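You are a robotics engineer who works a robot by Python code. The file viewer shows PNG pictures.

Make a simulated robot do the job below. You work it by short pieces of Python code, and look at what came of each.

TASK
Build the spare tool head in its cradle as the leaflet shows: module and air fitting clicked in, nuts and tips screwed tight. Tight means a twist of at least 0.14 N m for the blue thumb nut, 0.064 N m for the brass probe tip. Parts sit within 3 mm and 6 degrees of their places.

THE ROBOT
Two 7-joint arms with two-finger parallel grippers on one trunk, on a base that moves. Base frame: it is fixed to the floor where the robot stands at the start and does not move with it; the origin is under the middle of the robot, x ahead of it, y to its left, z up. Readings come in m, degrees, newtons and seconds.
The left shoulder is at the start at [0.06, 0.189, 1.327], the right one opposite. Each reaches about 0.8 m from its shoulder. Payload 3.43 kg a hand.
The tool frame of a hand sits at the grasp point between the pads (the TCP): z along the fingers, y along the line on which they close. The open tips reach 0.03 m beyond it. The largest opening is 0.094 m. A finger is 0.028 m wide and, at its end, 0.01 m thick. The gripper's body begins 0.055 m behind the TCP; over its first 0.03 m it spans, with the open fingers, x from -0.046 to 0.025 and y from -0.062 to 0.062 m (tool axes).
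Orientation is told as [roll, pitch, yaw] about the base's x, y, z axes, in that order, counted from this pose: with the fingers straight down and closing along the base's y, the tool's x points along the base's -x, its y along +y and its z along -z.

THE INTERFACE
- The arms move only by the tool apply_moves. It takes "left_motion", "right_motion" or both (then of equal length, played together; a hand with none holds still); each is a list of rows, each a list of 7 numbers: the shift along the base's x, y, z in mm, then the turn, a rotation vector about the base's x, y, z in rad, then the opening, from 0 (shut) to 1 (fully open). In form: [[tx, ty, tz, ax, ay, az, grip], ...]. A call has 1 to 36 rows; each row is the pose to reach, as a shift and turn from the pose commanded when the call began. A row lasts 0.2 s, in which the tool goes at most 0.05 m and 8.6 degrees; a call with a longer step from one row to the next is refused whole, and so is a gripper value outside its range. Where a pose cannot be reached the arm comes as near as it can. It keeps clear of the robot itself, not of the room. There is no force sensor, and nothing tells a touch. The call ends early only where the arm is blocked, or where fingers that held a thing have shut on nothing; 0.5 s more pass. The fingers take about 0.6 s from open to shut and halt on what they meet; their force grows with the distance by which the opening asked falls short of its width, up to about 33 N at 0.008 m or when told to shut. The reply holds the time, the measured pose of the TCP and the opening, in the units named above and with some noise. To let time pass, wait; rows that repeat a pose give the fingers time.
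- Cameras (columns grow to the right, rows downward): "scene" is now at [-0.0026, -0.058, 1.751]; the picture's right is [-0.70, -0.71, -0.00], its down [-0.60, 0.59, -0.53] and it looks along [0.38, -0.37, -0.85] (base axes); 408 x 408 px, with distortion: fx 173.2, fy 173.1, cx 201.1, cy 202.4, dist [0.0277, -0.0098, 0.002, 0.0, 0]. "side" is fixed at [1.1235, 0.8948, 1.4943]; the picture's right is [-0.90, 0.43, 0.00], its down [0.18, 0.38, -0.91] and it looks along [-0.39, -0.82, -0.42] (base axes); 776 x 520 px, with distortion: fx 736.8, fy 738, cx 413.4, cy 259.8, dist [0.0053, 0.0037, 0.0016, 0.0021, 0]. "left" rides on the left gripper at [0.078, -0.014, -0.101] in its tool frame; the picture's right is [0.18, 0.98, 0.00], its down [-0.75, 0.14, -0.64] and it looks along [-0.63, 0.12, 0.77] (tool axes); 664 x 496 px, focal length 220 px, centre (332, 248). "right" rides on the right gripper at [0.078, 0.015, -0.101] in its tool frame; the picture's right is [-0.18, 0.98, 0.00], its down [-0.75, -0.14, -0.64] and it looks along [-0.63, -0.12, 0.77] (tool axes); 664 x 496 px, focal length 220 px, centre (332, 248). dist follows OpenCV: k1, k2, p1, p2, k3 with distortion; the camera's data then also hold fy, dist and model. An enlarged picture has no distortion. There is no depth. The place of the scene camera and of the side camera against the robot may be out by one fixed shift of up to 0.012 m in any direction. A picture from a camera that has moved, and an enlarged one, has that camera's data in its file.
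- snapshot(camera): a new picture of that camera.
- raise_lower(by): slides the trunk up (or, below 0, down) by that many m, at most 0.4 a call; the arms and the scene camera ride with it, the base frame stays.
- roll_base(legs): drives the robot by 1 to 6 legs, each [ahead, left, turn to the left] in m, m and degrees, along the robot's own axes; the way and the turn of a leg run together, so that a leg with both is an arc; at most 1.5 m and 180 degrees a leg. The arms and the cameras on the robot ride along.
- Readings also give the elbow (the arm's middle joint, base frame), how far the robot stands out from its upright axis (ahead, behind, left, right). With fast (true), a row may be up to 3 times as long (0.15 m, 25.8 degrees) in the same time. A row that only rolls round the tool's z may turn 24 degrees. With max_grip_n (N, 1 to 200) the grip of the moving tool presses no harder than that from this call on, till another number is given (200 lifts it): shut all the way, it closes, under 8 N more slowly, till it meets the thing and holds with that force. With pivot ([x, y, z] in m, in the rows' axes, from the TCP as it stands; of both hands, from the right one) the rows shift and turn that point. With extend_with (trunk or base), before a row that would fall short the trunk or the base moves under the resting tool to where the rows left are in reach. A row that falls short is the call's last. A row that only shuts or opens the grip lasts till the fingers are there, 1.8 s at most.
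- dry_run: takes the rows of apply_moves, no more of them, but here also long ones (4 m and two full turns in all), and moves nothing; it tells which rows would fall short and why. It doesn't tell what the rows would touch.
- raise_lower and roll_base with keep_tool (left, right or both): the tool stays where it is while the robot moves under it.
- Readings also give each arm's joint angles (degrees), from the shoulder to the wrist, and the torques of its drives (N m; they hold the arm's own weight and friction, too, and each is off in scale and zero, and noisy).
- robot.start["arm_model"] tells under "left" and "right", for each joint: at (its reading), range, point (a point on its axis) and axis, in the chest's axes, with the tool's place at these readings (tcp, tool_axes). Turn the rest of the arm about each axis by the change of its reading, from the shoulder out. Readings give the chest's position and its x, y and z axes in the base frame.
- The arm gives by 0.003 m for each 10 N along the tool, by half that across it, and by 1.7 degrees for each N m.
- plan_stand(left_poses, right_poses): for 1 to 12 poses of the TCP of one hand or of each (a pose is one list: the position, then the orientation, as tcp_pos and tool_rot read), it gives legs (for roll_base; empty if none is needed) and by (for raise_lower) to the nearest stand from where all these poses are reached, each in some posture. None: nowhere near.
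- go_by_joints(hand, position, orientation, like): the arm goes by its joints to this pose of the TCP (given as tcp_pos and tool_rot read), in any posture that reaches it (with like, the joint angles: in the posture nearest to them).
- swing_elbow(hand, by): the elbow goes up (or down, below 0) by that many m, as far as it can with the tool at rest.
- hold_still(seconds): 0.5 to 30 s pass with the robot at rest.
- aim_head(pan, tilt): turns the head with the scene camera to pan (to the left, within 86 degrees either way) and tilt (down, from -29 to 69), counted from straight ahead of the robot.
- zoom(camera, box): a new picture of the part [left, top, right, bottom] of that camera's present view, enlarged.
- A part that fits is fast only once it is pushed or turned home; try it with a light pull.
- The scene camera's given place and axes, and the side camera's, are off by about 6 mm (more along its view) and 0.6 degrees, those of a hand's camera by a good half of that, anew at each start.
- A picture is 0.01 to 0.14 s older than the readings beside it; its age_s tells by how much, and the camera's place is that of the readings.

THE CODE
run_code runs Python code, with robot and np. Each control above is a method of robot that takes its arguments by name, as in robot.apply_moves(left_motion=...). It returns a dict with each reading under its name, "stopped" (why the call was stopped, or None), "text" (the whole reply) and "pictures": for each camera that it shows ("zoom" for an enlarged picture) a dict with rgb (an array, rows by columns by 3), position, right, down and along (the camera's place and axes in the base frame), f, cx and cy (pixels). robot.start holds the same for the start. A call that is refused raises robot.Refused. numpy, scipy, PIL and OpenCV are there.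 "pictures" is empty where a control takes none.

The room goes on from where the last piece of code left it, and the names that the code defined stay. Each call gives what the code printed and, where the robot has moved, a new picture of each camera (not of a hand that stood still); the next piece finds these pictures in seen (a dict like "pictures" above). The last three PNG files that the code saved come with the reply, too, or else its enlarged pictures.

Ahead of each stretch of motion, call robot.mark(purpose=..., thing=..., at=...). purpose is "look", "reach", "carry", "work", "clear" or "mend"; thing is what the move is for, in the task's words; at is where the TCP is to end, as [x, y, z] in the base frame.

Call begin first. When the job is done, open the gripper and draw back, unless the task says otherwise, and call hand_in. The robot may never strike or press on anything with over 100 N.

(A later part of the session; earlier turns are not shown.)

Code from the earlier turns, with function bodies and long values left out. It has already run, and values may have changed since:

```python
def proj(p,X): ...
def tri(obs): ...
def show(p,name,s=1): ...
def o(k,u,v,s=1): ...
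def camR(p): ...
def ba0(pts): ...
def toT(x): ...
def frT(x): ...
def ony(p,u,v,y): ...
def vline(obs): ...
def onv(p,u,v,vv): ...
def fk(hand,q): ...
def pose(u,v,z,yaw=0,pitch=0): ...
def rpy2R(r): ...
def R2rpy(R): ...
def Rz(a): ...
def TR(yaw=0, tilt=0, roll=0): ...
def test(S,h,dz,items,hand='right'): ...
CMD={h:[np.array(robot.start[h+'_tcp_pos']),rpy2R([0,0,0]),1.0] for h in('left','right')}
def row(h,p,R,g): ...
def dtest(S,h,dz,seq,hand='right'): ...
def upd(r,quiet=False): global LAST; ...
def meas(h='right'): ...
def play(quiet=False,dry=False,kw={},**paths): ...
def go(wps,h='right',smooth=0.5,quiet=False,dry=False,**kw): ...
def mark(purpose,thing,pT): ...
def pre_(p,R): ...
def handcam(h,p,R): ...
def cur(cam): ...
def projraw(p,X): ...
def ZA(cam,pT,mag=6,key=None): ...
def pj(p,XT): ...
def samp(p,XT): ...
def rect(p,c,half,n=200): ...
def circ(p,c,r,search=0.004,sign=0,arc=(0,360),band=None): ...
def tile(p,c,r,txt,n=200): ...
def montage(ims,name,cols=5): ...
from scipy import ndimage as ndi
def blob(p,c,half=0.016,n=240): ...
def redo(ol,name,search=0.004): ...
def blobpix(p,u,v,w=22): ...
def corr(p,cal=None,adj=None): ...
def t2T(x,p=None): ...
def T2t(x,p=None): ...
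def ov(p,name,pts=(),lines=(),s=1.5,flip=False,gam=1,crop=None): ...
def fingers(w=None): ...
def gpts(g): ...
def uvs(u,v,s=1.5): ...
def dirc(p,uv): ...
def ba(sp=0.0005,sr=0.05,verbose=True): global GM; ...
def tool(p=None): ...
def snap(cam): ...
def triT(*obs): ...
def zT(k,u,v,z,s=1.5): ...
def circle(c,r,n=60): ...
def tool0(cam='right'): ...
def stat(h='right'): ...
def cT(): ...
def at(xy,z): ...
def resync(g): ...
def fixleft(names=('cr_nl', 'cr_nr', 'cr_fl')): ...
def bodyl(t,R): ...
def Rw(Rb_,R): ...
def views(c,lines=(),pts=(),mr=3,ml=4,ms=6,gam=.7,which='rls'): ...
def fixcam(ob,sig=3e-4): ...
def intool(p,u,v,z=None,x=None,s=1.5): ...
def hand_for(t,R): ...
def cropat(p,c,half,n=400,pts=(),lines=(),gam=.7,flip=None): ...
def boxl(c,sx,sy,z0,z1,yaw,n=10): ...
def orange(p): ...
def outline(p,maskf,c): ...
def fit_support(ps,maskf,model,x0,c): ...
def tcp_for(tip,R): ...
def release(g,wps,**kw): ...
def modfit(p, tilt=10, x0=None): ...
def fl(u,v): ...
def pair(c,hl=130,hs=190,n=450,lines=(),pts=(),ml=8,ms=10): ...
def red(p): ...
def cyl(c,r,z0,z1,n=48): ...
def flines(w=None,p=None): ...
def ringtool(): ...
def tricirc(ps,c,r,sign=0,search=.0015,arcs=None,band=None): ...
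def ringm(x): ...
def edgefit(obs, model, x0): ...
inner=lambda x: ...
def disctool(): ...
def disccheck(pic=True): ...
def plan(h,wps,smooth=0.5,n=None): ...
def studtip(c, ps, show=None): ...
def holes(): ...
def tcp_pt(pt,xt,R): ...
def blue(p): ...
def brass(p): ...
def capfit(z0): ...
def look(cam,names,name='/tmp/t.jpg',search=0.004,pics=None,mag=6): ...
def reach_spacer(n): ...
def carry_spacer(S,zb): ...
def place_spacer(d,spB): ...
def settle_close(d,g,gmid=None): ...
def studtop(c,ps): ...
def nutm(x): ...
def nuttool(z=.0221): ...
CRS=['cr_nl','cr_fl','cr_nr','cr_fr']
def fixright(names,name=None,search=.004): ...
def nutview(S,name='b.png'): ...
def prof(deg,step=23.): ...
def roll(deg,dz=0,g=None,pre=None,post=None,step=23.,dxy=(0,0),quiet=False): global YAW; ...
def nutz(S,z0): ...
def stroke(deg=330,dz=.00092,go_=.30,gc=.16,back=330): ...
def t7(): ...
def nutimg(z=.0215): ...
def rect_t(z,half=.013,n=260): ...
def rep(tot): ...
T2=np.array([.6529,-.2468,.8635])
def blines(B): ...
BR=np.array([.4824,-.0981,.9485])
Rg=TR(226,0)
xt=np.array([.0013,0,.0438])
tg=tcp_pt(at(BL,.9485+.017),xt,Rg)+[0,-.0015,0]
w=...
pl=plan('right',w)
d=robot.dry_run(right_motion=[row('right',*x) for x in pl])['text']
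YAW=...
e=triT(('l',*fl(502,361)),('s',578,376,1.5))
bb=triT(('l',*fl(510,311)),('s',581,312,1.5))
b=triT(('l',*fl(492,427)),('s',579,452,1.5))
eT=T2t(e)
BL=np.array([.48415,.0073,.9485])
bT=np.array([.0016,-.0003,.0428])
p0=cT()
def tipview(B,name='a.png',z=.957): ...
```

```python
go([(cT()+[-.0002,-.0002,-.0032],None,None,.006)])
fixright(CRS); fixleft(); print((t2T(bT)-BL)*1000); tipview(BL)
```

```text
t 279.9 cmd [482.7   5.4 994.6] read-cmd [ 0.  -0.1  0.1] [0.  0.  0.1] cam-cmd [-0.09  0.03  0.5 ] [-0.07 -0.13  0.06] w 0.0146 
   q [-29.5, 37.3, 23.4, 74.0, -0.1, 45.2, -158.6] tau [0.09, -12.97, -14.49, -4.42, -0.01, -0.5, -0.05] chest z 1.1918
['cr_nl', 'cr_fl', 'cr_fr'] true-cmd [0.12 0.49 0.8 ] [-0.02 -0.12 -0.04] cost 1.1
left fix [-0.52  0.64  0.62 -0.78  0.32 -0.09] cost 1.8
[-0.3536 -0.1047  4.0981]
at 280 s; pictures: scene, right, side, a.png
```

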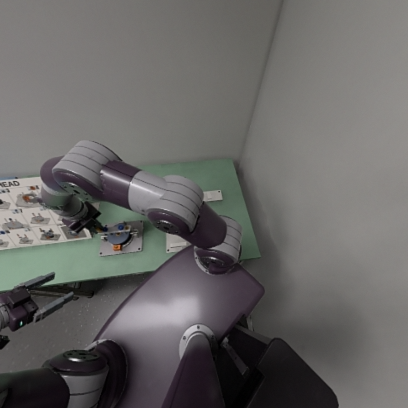

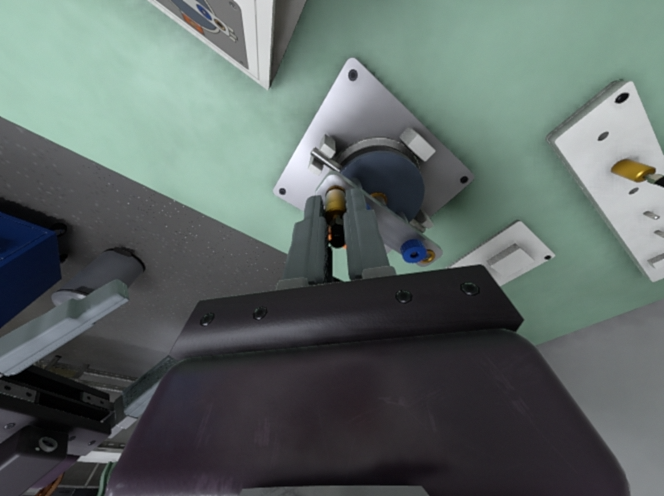

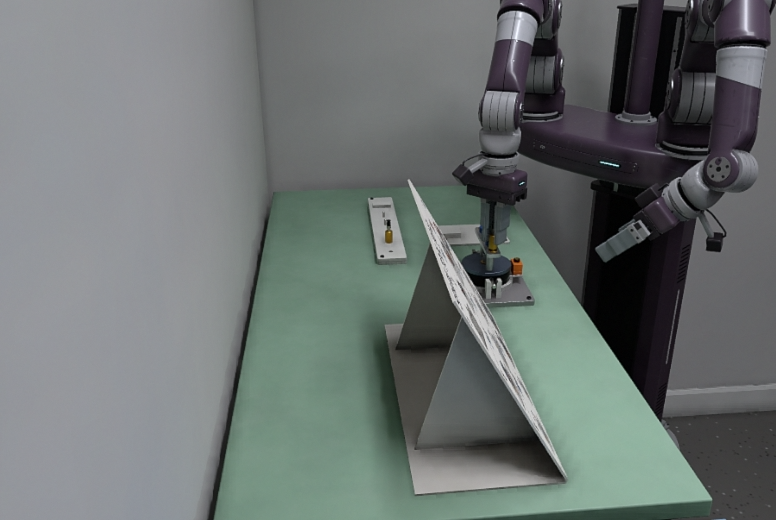

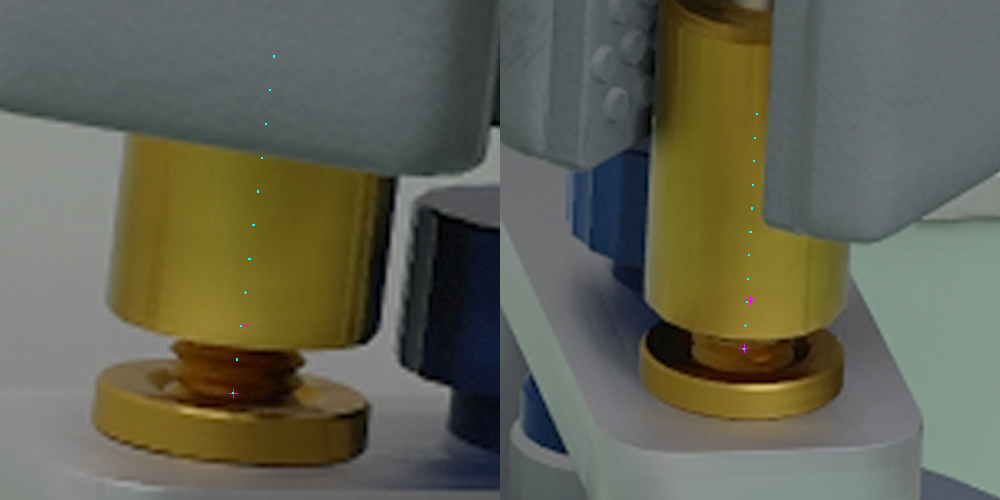

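```python
def tipgap(B,g0,rng=.0016):
    # height of the brass body's lower edge in the left camera (edge against the background at the silhouette sides and front)
    p=ZA('left',at(B,.955),12); c=toT(corr(p)['position']) if 'position' in corr(p) else None
    a0=np.arctan2(*(c-B)[1::-1]); a=a0+np.radians(np.r_[np.arange(-70,-38,3),np.arange(38,70,3)]); D=np.c_[np.cos(a),np.sin(a),0*a]
    zs=.9485+g0+np.arange(-rng,rng,.00003)
    G=np.array([samp(p,at(B,z)+D*.0079) for z in zs]); E=(ndi.gaussian_filter1d(G,2,axis=0,order=1)**2).sum(2)**.5
    return round((zs[np.argmax(E.mean(1))]-.9485)*1000,2)
print(tipgap(BL,.004))
go([(cT()+[0,0,-.0013],None,None,.006)])
fixright(CRS); fixleft(); print((t2T(bT)-BL)*1000,tipgap(BL,.0035)); tipview(BL)
```

```text
4.35
t 280.8 cmd [482.7   5.4 993.3] read-cmd [ 0.  -0.1  1.4] [0.  0.  0.1] cam-cmd [-0.18  0.01  1.8 ] [-0.07 -0.14  0.05] w 0.0146 
   q [-29.5, 37.3, 23.4, 74.0, 0.0, 45.2, -158.7] tau [-0.46, -13.41, -14.12, -4.08, 0.02, -0.52, -0.04] chest z 1.1917
['cr_nl', 'cr_fl', 'cr_fr'] true-cmd [0.11 0.5  2.12] [-0.01 -0.11 -0.04] cost 1.3
left fix [-0.56  0.69  0.58 -0.72  0.27  0.  ] cost 1.8
[-0.3681 -0.0847  4.1209] 4.3
at 281 s; pictures: scene, side, a.png
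```

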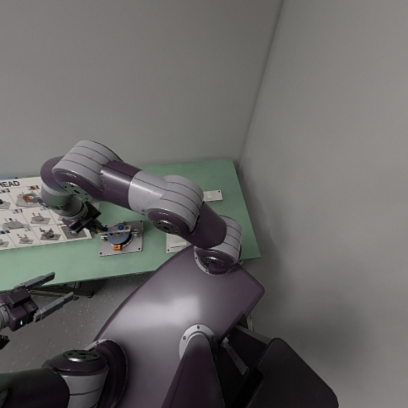

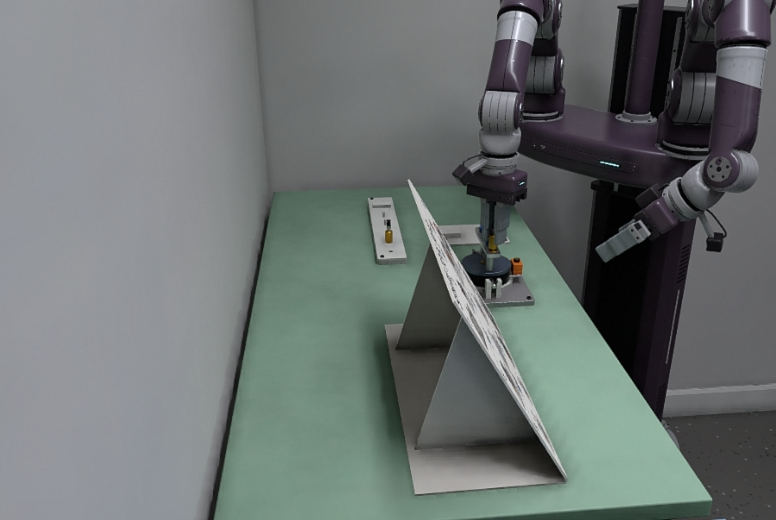

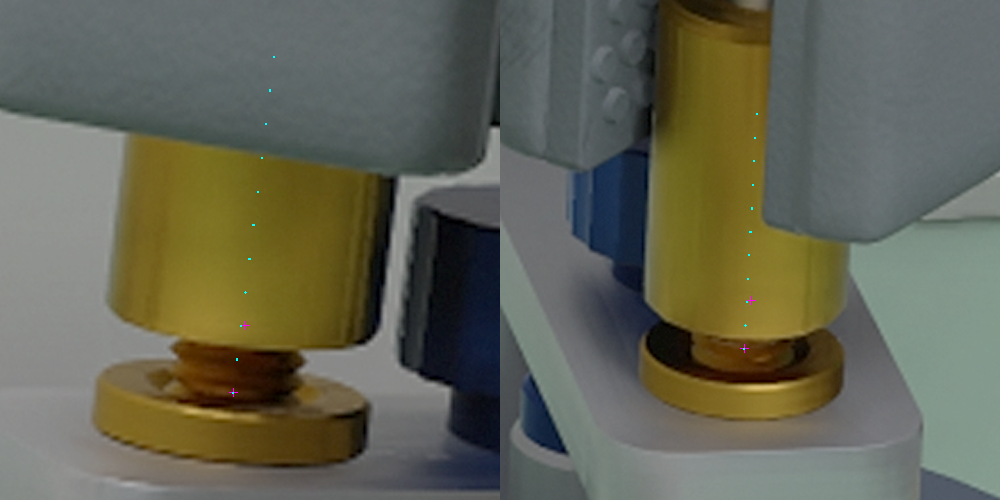

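```python
def rollp(deg,dz,et,step=23.):
    global YAW
    g=CMD['right'][2]; e=CMD['right'][1]@np.array([et[0],et[1],0]); rows=[]
    for f in prof(deg,step):
        d=e-Rz(deg*f)@e+[0,0,dz*f]; rows.append([*(d*1000),0,0,np.radians(deg)*f,g])
    r=robot.apply_moves(right_motion=[[float(a) for a in x] for x in rows])
    CMD['right']=[CMD['right'][0]+d,Rz(deg)@CMD['right'][1],g]; YAW+=deg
    if r.get('stopped') or 'short' in r['text']: print(r['text'])
    return upd(r,False)
def heximg(): return cropat(ZA('right',t2T(np.array([0,0,.008])),8),t2T(np.array([0,0,.008])),150,330,gam=.55)
h0=heximg()
mark('work','brass probe tip',at(BL,.992))
rollp(-322,-.0009,bT)
fixright(CRS); fixleft(); print((t2T(bT)-BL)*1000,tipgap(BL,.0033),t7()); tipview(BL); montage([h0,heximg()],'b.png',2)
```

```text
t 284.4 cmd [483.7   5.1 992.4] read-cmd [0.1 0.5 0.7] [-0.1  0.   0.1] cam-cmd [ 0.28 -1.02  1.97] [-0.12  0.03  0.28] w 0.0146 
   q [-29.3, 37.5, 23.7, 73.5, 0.0, 45.3, 162.8] tau [-0.26, -12.84, -13.24, -3.99, 0.15, -0.95, -0.01] chest z 1.1927
['cr_nl', 'cr_fl', 'cr_fr'] true-cmd [0.35 0.42 1.83] [-0.07  0.04  0.24] cost 1.3
left fix [-0.48  0.62  0.66 -0.79  0.28 -0.06] cost 1.8
[-0.2431 -0.2118  2.9247] 3.14 -0.01
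at 284 s; pictures: scene, right, side, a.png, b.png
```

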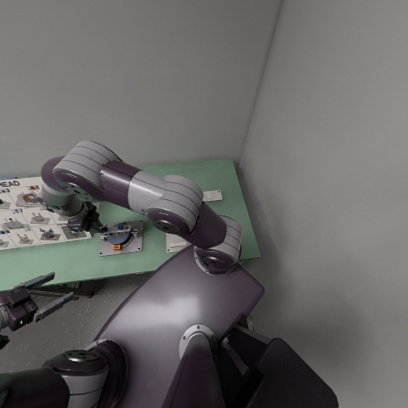

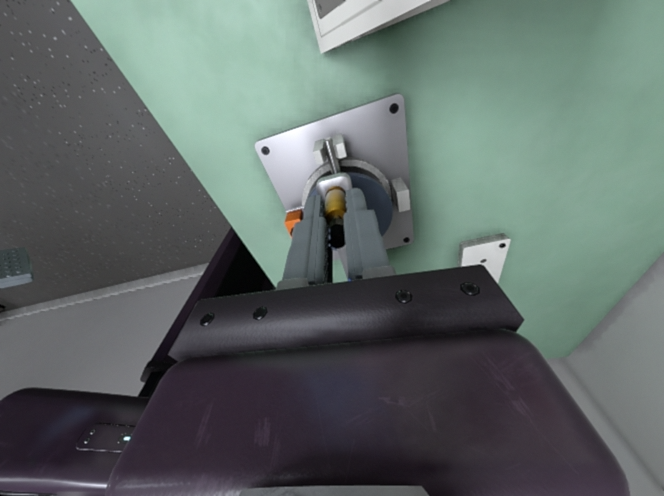

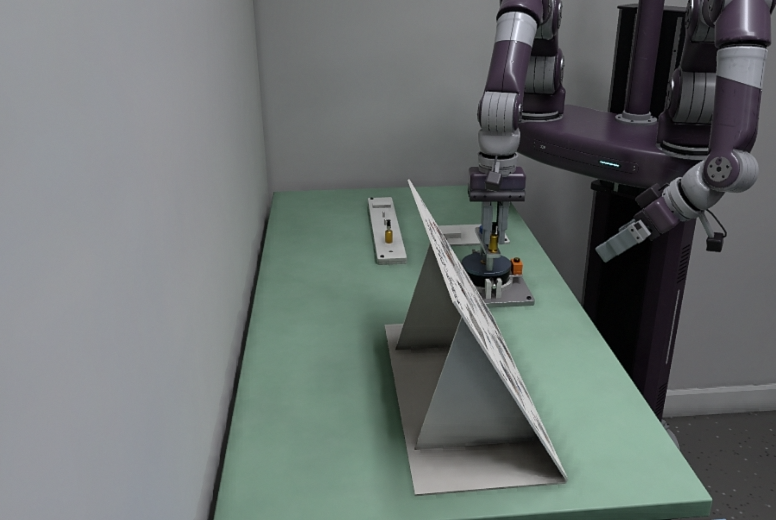

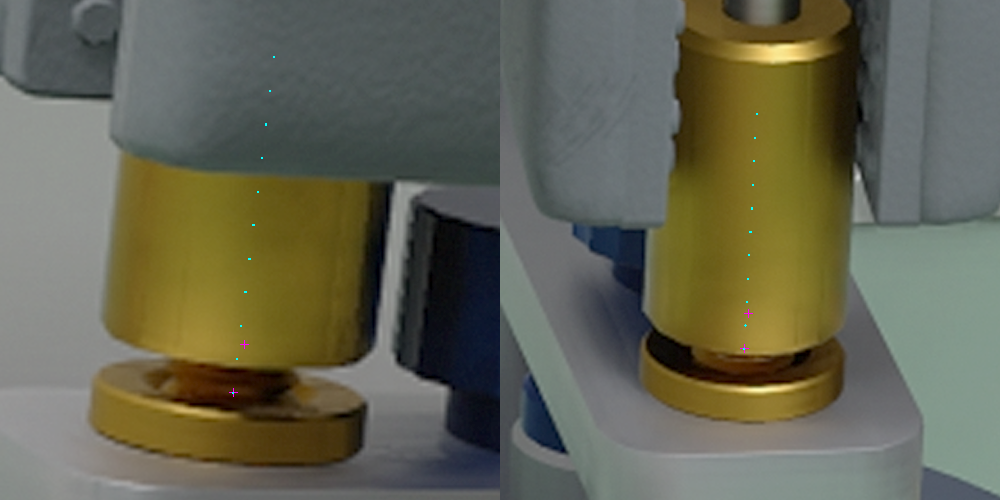

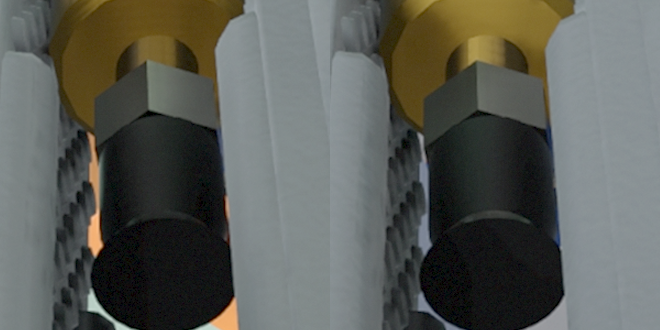

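```python
roll(326,.0014,.27,pre=.27,post=.11,dxy=(.0002,.0018))
fixright(CRS); fixleft(); print((t2T(np.array([0,0,.03]))-BL)*1000,tipgap(BL,.003)); h0=heximg()
roll(-326,-.0011)
fixright(CRS); fixleft(); print((t2T(np.array([0,0,.03]))-BL)*1000,tipgap(BL,.002,.001),t7()); tipview(BL); montage([h0,heximg()],'b.png',2)
```

```text
t 289.3 cmd [483.9   6.9 993.8] read-cmd [-1.  -0.8  0. ] [ 0.1 -0.1 -0.2] cam-cmd [ 0.45 -1.26  0.65] [ 0.1  -0.25 -0.11] w 0.0146 
   q [-29.5, 37.3, 24.1, 73.3, -0.1, 45.1, -162.4] tau [-1.59, -14.52, -14.97, -4.08, 0.41, -0.22, 0.0] chest z 1.1919
['cr_nl', 'cr_fl', 'cr_fr'] true-cmd [-0.27  0.16  0.16] [ 0.17 -0.21 -0.21] cost 2.1
left fix [-0.51  0.64  0.54 -0.82  0.31 -0.12] cost 1.7
[-0.388  -0.1492 15.4555] 3.14
t 292.9 cmd [483.9   6.9 992.7] read-cmd [ 0.5  0.1 -0.8] [-0.2  0.1 -0. ] cam-cmd [-0.15 -0.19  0.47] [-0.1   0.08  0.02] w 0.0146 
   q [-29.4, 37.7, 24.1, 72.6, 0.0, 45.7, 163.2] tau [-0.52, -14.88, -16.91, -5.43, 0.26, -0.95, -0.01] chest z 1.192
['cr_nl', 'cr_fl', 'cr_fr'] true-cmd [0.21 0.2  0.07] [-0.09  0.08  0.07] cost 0.5
left fix [-0.49  0.63  0.59 -0.82  0.2  -0.06] cost 1.6
[-0.0594 -0.2451 14.2751] 2.05 -0.01
at 293 s; pictures: scene, side, a.png, b.png
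```

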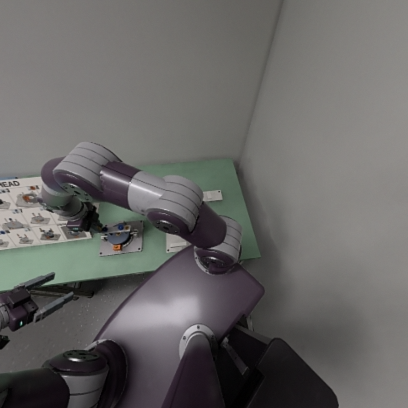

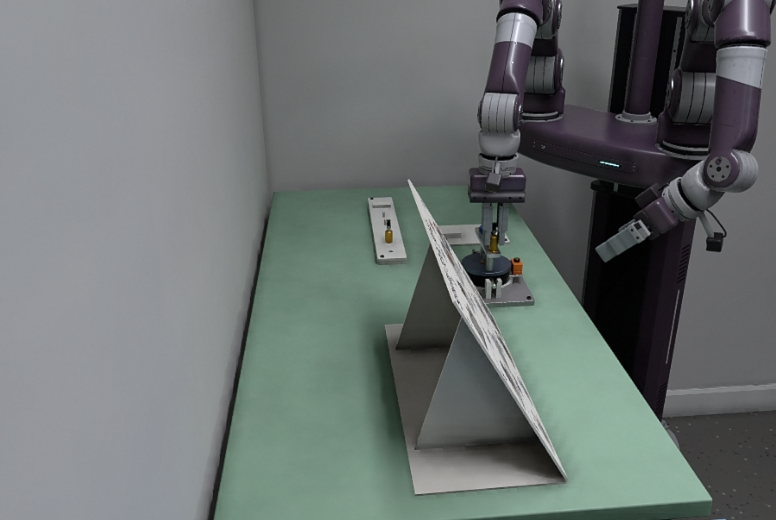

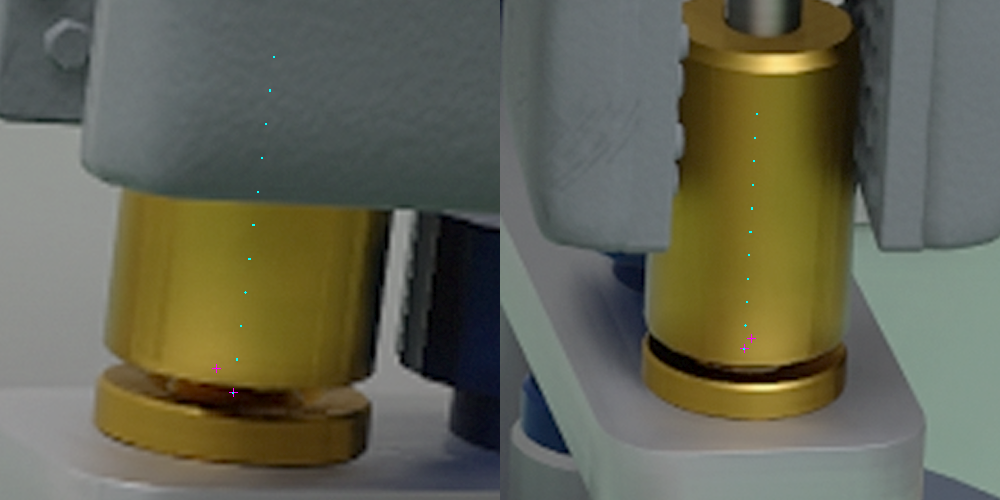

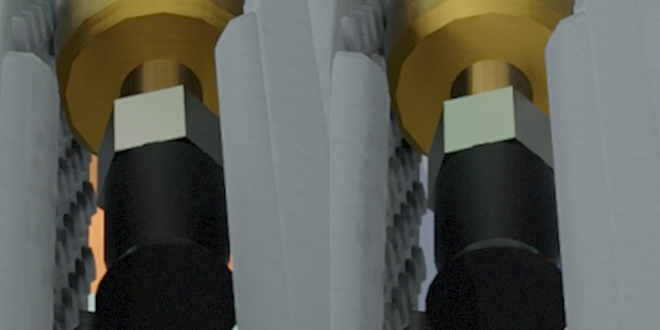

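```python
roll(326,.0011,.27,pre=.27,post=.11,quiet=True); h0=heximg()
roll(-326,-.0011)
fixleft(); print(tipgap(BL,.0009,.0006),t7()); tipview(BL); montage([h0,heximg()],'b.png',2)
```

```text
t 301.5 cmd [483.9   6.9 992.7] read-cmd [ 0.2  0.4 -0.8] [-0.1  0.2 -0.2] cam-cmd [-0.01 -2.09  0.23] [ 0.09  0.11 -0.38] w 0.0146 
   q [-29.3, 37.5, 24.3, 72.6, 0.2, 45.6, 163.3] tau [-0.5, -14.97, -15.41, -4.41, 0.01, -0.5, 0.03] chest z 1.1935
left fix [-0.51  0.62  0.47 -0.92  0.21 -0.03] cost 1.7
0.45 0.03
at 301 s; pictures: scene, side, a.png, b.png
```

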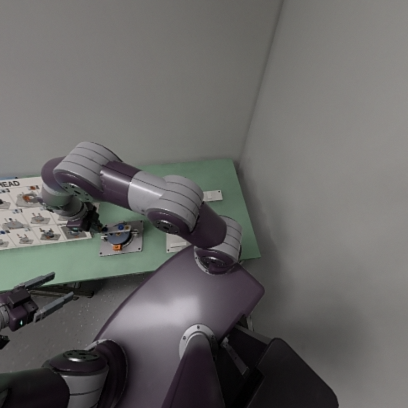

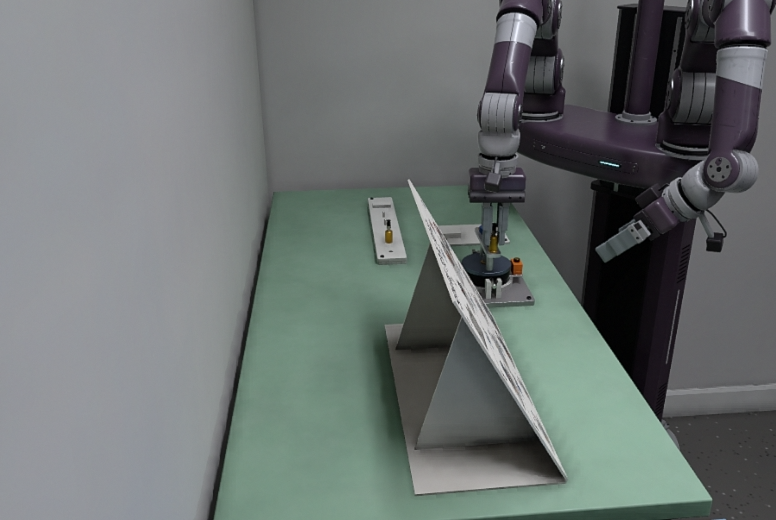

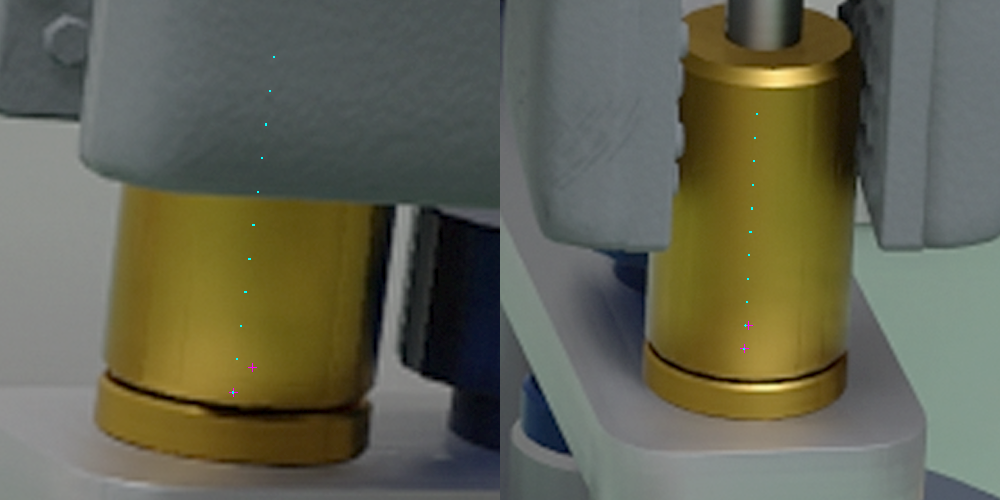

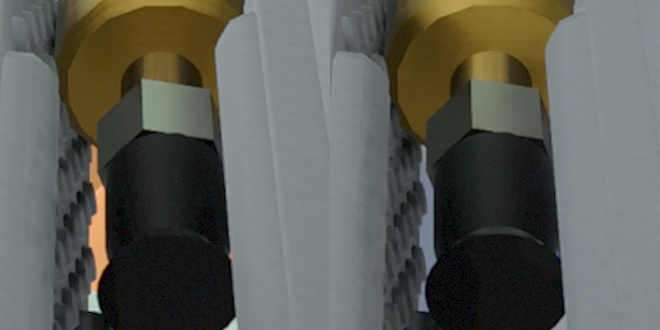

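```python
roll(326,.0008,.27,pre=.27,post=.085,quiet=True); h0=heximg()
roll(-175,-.0006); tot=175; rep(tot)
fixleft(); tipview(BL); montage([h0,heximg()],'b.png',2)
```

```text
t 308.4 cmd [483.9   6.9 992.9] read-cmd [ 2.3  0.3 -0.3] [-0.3 -0.1 -0. ] cam-cmd [ 1.05  2.51 -0.07] [-0.33  0.05 -0.04] w 0.0145 
   q [-29.6, 37.8, 24.3, 72.1, -0.3, 46.0, 12.6] tau [-1.6, -14.71, -14.99, -4.17, 0.63, -0.15, 0.26] chest z 1.1935
175 tau7 0.26 w 0.0145 yaw err -0.03 [-1.6, -14.71, -14.99, -4.17, 0.63, -0.15]
left fix [-0.47  0.68  0.57 -0.75  0.27 -0.16] cost 1.6
at 308 s; pictures: scene, right, side, a.png, b.png
```

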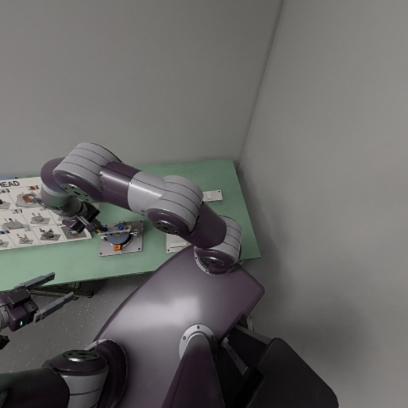

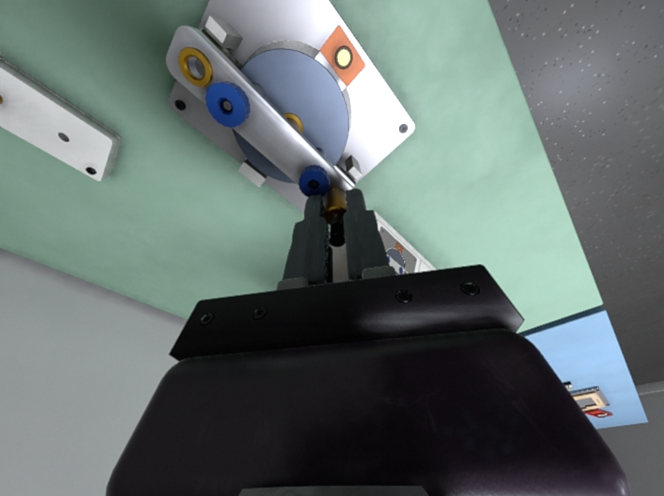

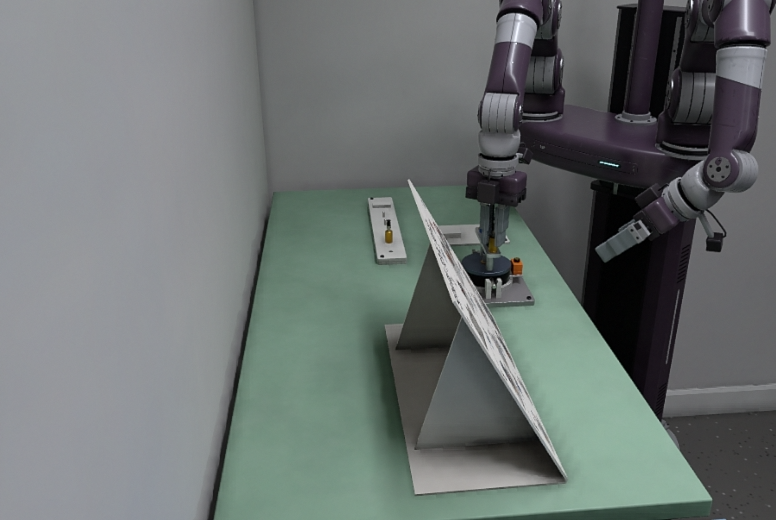

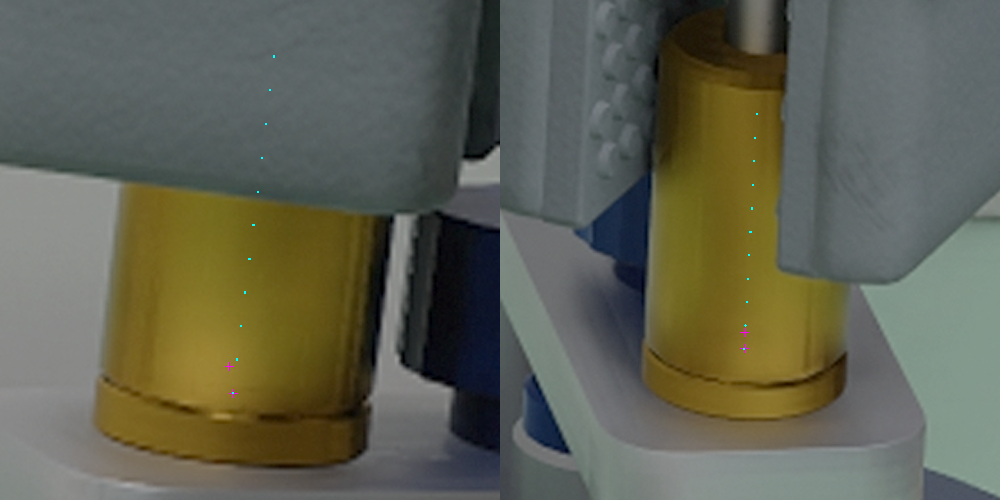

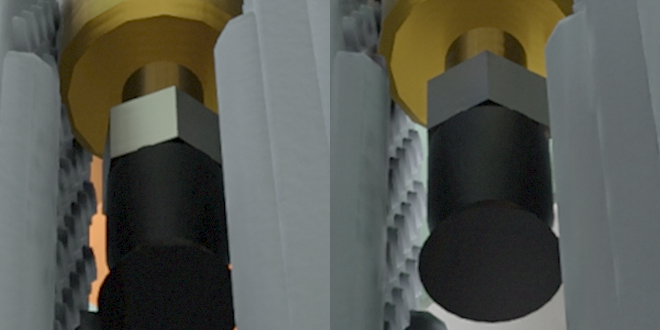

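```python
r=robot.snapshot(camera='side'); print([ (k,v) for k,v in r.items() if 'torque' in k])
print(YAW)
tg=at(T2,.9095)+[-.0011,-.0024,0]; p0=cT()
w=[(at(p0,1.042),TR(72,0),None,.08),(at((p0+tg)/2,1.035),TR(115,0),None),(at(tg,.965),TR(155,0),None),(tg,TR(180,0),None,.06)]
pl=plan('right',w,.4)
for x in pl: print((toT(x[0])*1000).round(0),end=' ')
d=robot.dry_run(right_motion=[row('right',*x) for x in pl])['text']; print(d)
if 'every row' in d:
    mark('reach','brass probe tip',at(T2,.907))
    release(.33,w); YAW=180
    fixright(['rack_l']); fixleft()
    L=cyl(T2,.008,.8635,.8895)+[circle(at(T2,.9132),.005)]
    views(at(T2,.89),lines=L+flines(),mr=4,ml=10,ms=8)
```

```text
[]
55
[484.   7. 997.] [ 484.    7. 1008.] [ 484.    7. 1023.] [ 486.    3. 1035.] [ 495.  -11. 1041.] [ 510.  -33. 1040.] [ 525.  -56. 1039.] [ 540.  -78. 1037.] [ 555. -101. 1036.] [ 570. -124. 1031.] [ 586. -149. 1020.] [ 602. -173. 1007.] [ 618. -197.  993.] [ 634. -222.  980.] [ 646. -241.  967.] [ 652. -249.  955.] [ 652. -249.  943.] [ 652. -249.  932.] [ 652. -249.  920.] [ 652. -249.  912.] [ 652. -249.  910.] every row is in reach
t 314.0 cmd [ 651.8 -249.2  909.5] read-cmd [ 0.2 -0.3  1.2] [-0.2  0.1 -0.3] cam-cmd [ 0.27 -0.87  1.59] [-0.19  0.03 -0.12] w 0.0307 
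   q [10.9, 33.3, 36.7, 85.3, -0.1, 24.8, -152.7] tau [-0.26, -12.86, -12.81, -2.51, -0.05, -0.1, 0.01] chest z 1.1923
['rack_l'] true-cmd [ 0.44 -0.4   1.8 ] [-0.18  0.03 -0.12] cost 0.1
left fix [-0.23  0.04  0.5  -0.08  0.23 -0.5 ] cost 0.6
at 314 s; pictures: scene, right, side, a.png, b.png, c.png
```

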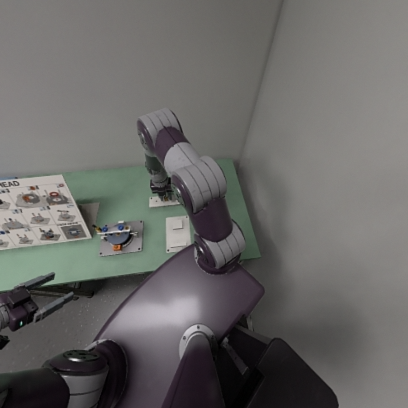

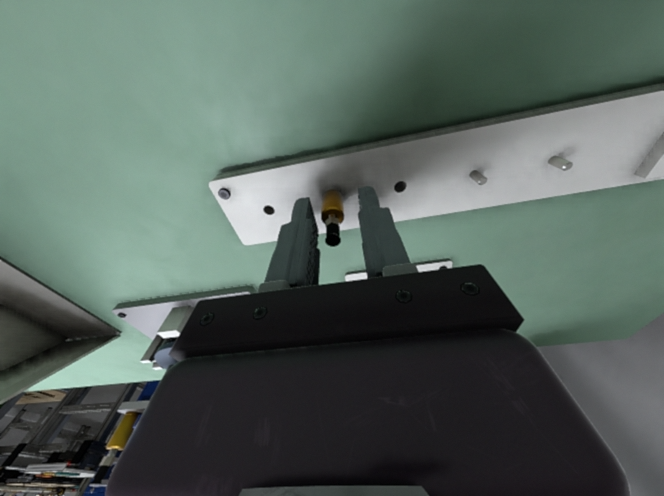

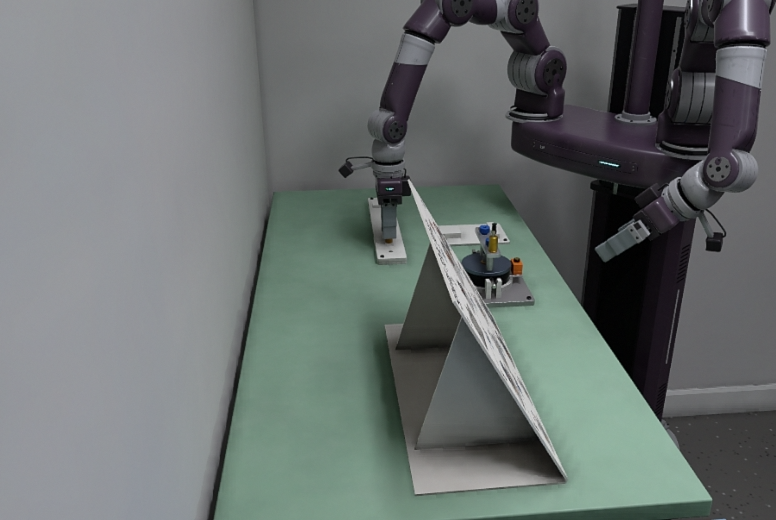

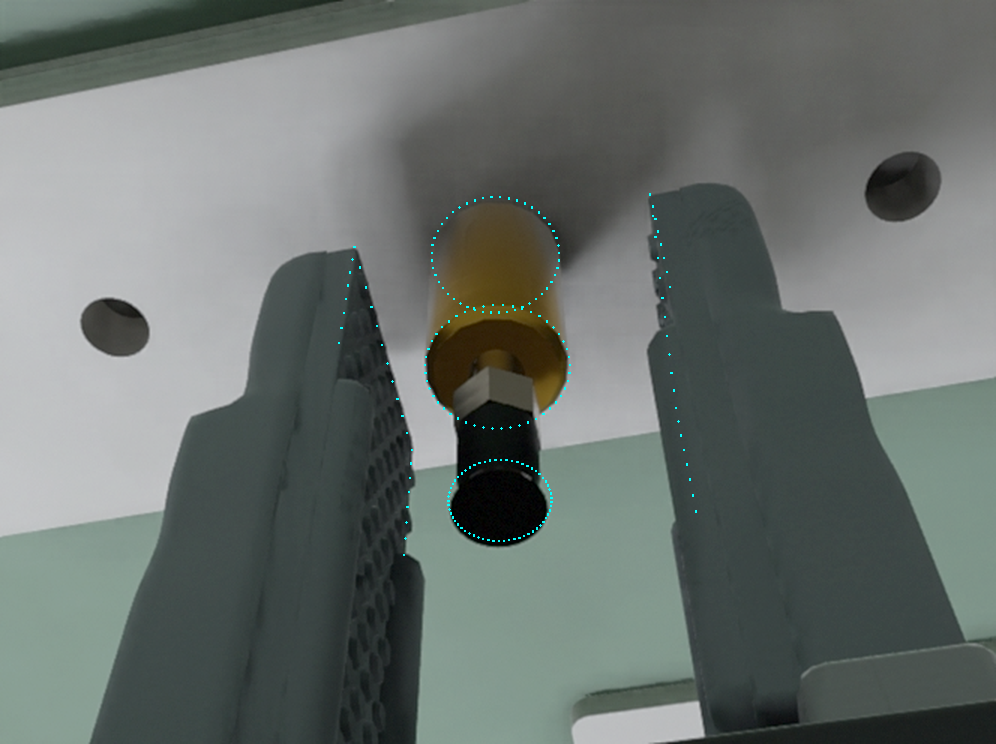

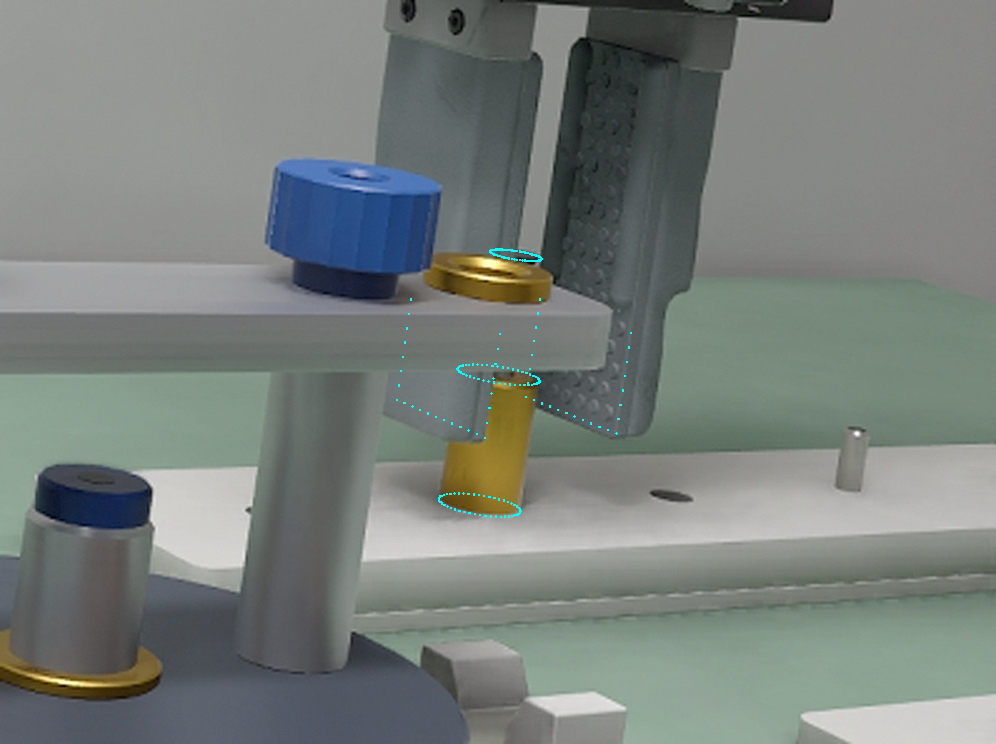

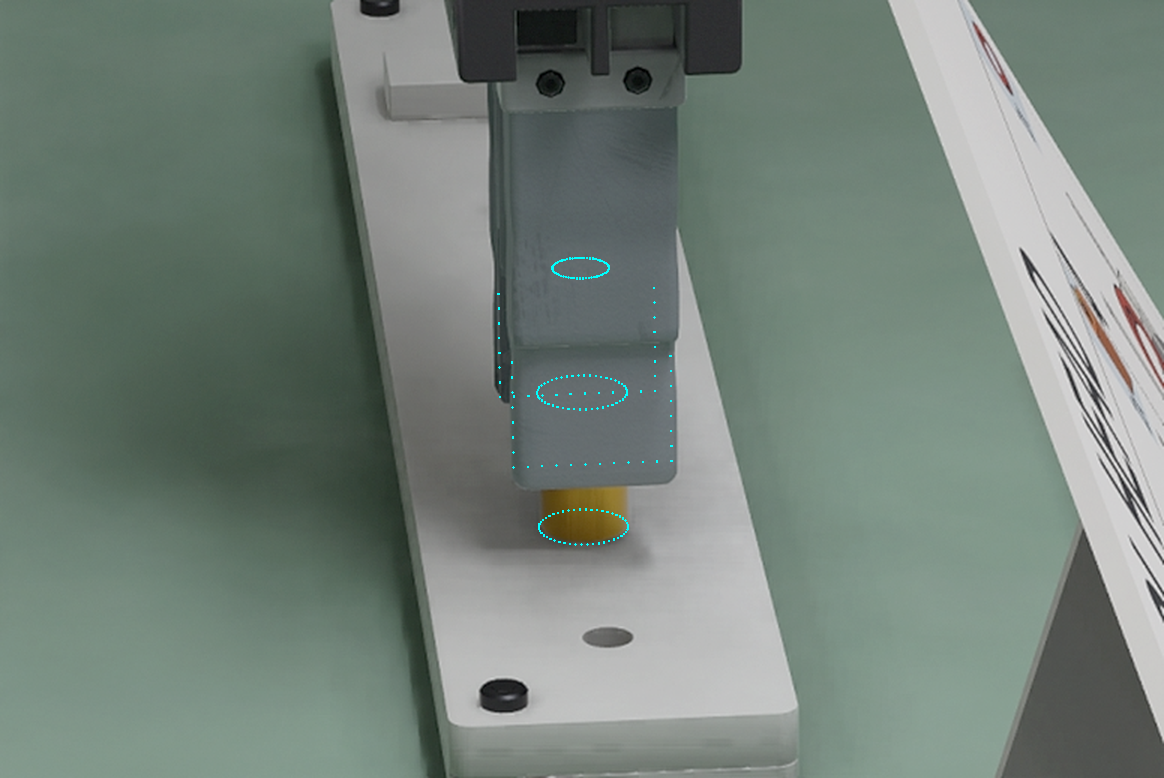

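```python
montage(pair(BR,70,70,500,lines=blines(BR),ml=10,ms=12),'c.png',2)
settle_close(np.array([.0004,.0021,-.0028]),.11)
fixright(['rack_l']); fixleft()
L=[t2T(circle([0,0,z],r,36)) for z,r in ((.0435,.008),(.0175,.008),(-.0062,.0047))]
views(at(T2,.89),lines=L+flines(),mr=5,ml=10,ms=8,which='rl'); print(T2t(T2)*1000)
```

```text
t 315.4 cmd [ 652.2 -247.1  906.7] read-cmd [-0.2  0.3 -0.2] [ 0.2  0.2 -0.2] cam-cmd [-0.94  0.2   0.26] [ 0.19  0.23 -0.22] w 0.0148 
   q [10.7, 33.9, 36.8, 84.9, 0.7, 24.4, -153.2] tau [0.22, -13.04, -12.93, -2.45, 0.02, -0.07, -0.04] chest z 1.1923
['rack_l'] true-cmd [-0.57  0.66  0.37] [ 0.2   0.22 -0.23] cost 0.2
left fix [-0.22  0.07  0.53 -0.    0.36 -0.75] cost 1.0
[ 1.4379  0.5099 43.5658]
at 315 s; pictures: scene, right, side, c.png, a.png, b.png
```

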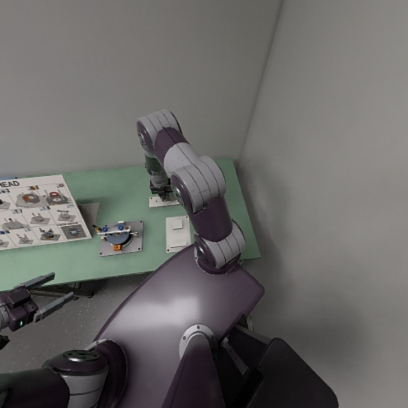

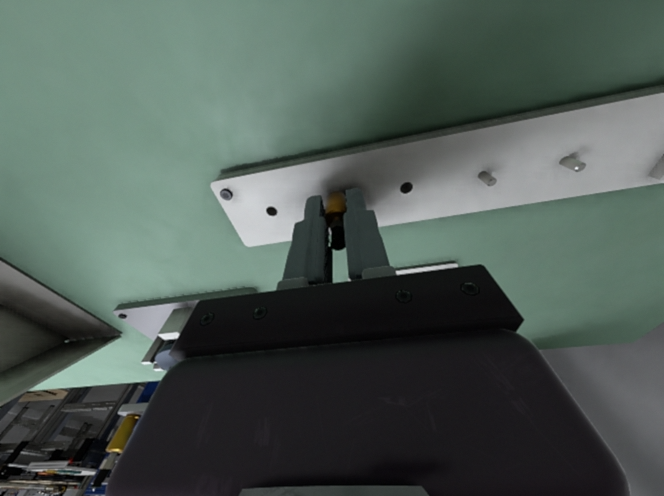

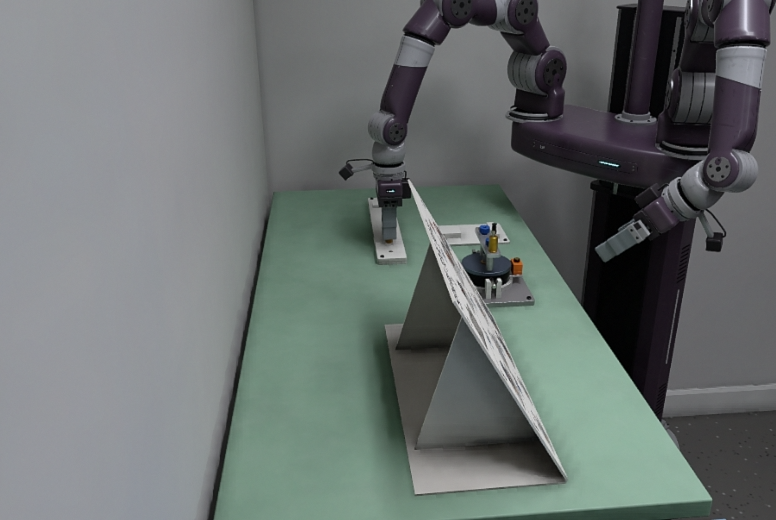

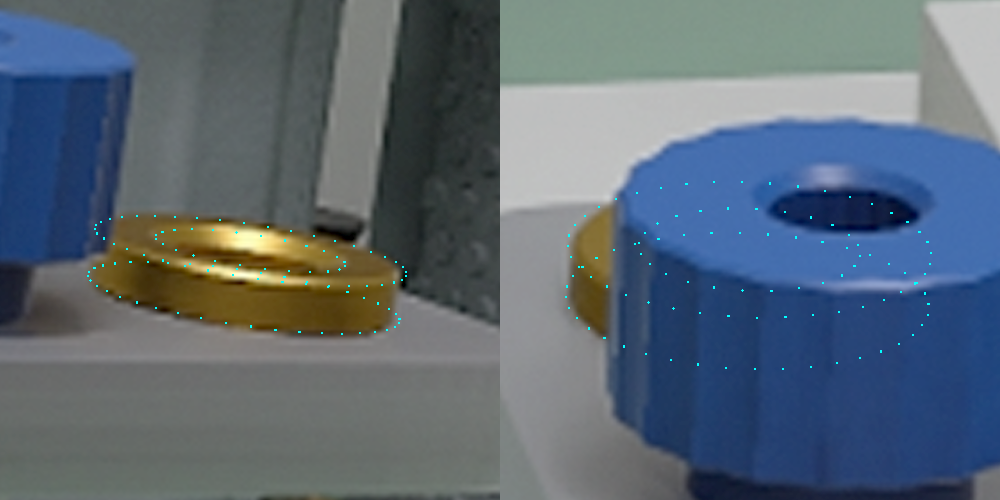

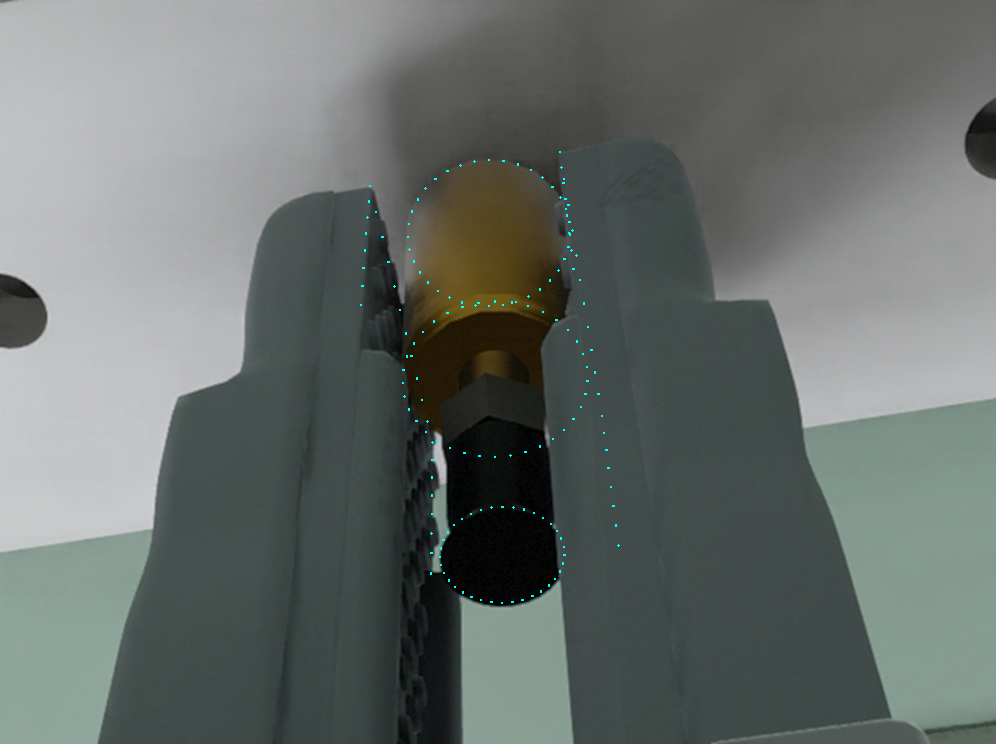

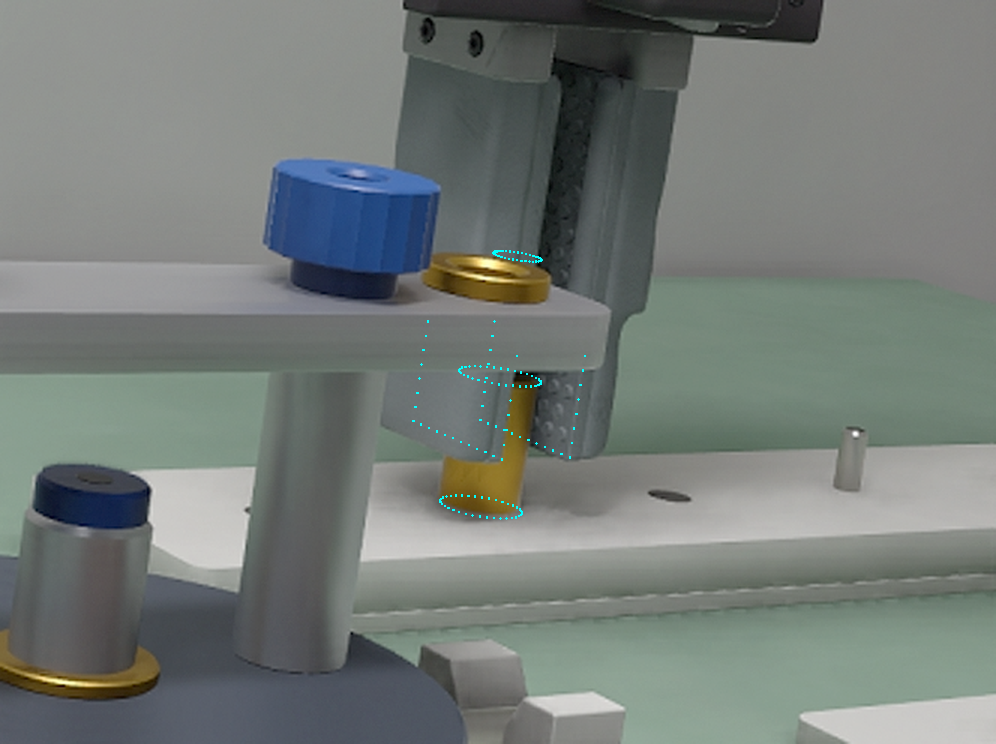

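```python
Rg=TR(224,0); bT=np.array([.0003,-.0002,.0428])
tg=tcp_pt(at(BR,.9485+.016),bT,Rg)+[0,-.0005,0]
p0=cT()
w=[(p0+[.0003,0,.020],None,None,.04),(at(p0+(tg-p0)*.15,.99),TR(190,0),None),(at(p0+(tg-p0)*.7,1.028),TR(214,0),None),(at(tg,1.025),Rg,None),(tg,Rg,None,.04)]
pl=plan('right',w)
for x in pl: print((toT(x[0])*1000).round(0),end=' ')
d=robot.dry_run(right_motion=[row('right',*x) for x in pl])['text']; print(d)
if 'every row' in d:
    mark('carry','brass probe tip',at(BR,.995)); go(w); YAW=224
    fixright(CRS); fixleft()
    L=[t2T(circle(bT,.008,36))]+blines(BR)
    views(at(BR,.957),lines=L,mr=4,ml=9,ms=10); print((t2T(bT)-BR)*1000)
```

```text
[ 652. -247.  908.] [ 652. -247.  913.] [ 652. -246.  922.] [ 646. -241.  941.] [ 633. -231.  968.] [ 612. -212.  992.] [ 586. -189. 1007.] [ 557. -164. 1018.] [ 528. -139. 1024.] [ 502. -116. 1025.] [ 486. -102. 1020.] [ 482.  -99. 1014.] [ 482.  -99. 1009.] [ 482.  -99. 1007.] every row is in reach
t 319.3 cmd [ 482.3  -99.  1007.3] read-cmd [ 0.2 -1.6 -0.8] [-0.4 -0.2 -0. ] cam-cmd [-0.83 -0.    0.77] [-0.31 -0.14 -0.02] w 0.0148 
   q [-23.5, 17.7, 33.2, 95.1, -0.4, 34.1, -162.3] tau [-0.2, -11.07, -13.19, -3.09, -0.05, -0.01, -0.01] chest z 1.1929
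['cr_nl', 'cr_fr'] true-cmd [-0.64  0.11  0.18] [-0.31 -0.16 -0.07] cost 0.4
left fix [-0.69 -0.06  0.5  -0.04 -0.31 -0.25] cost 0.9
[-0.5225 -0.6207 16.1805]
at 319 s; pictures: scene, right, side, a.png, b.png, c.png
```

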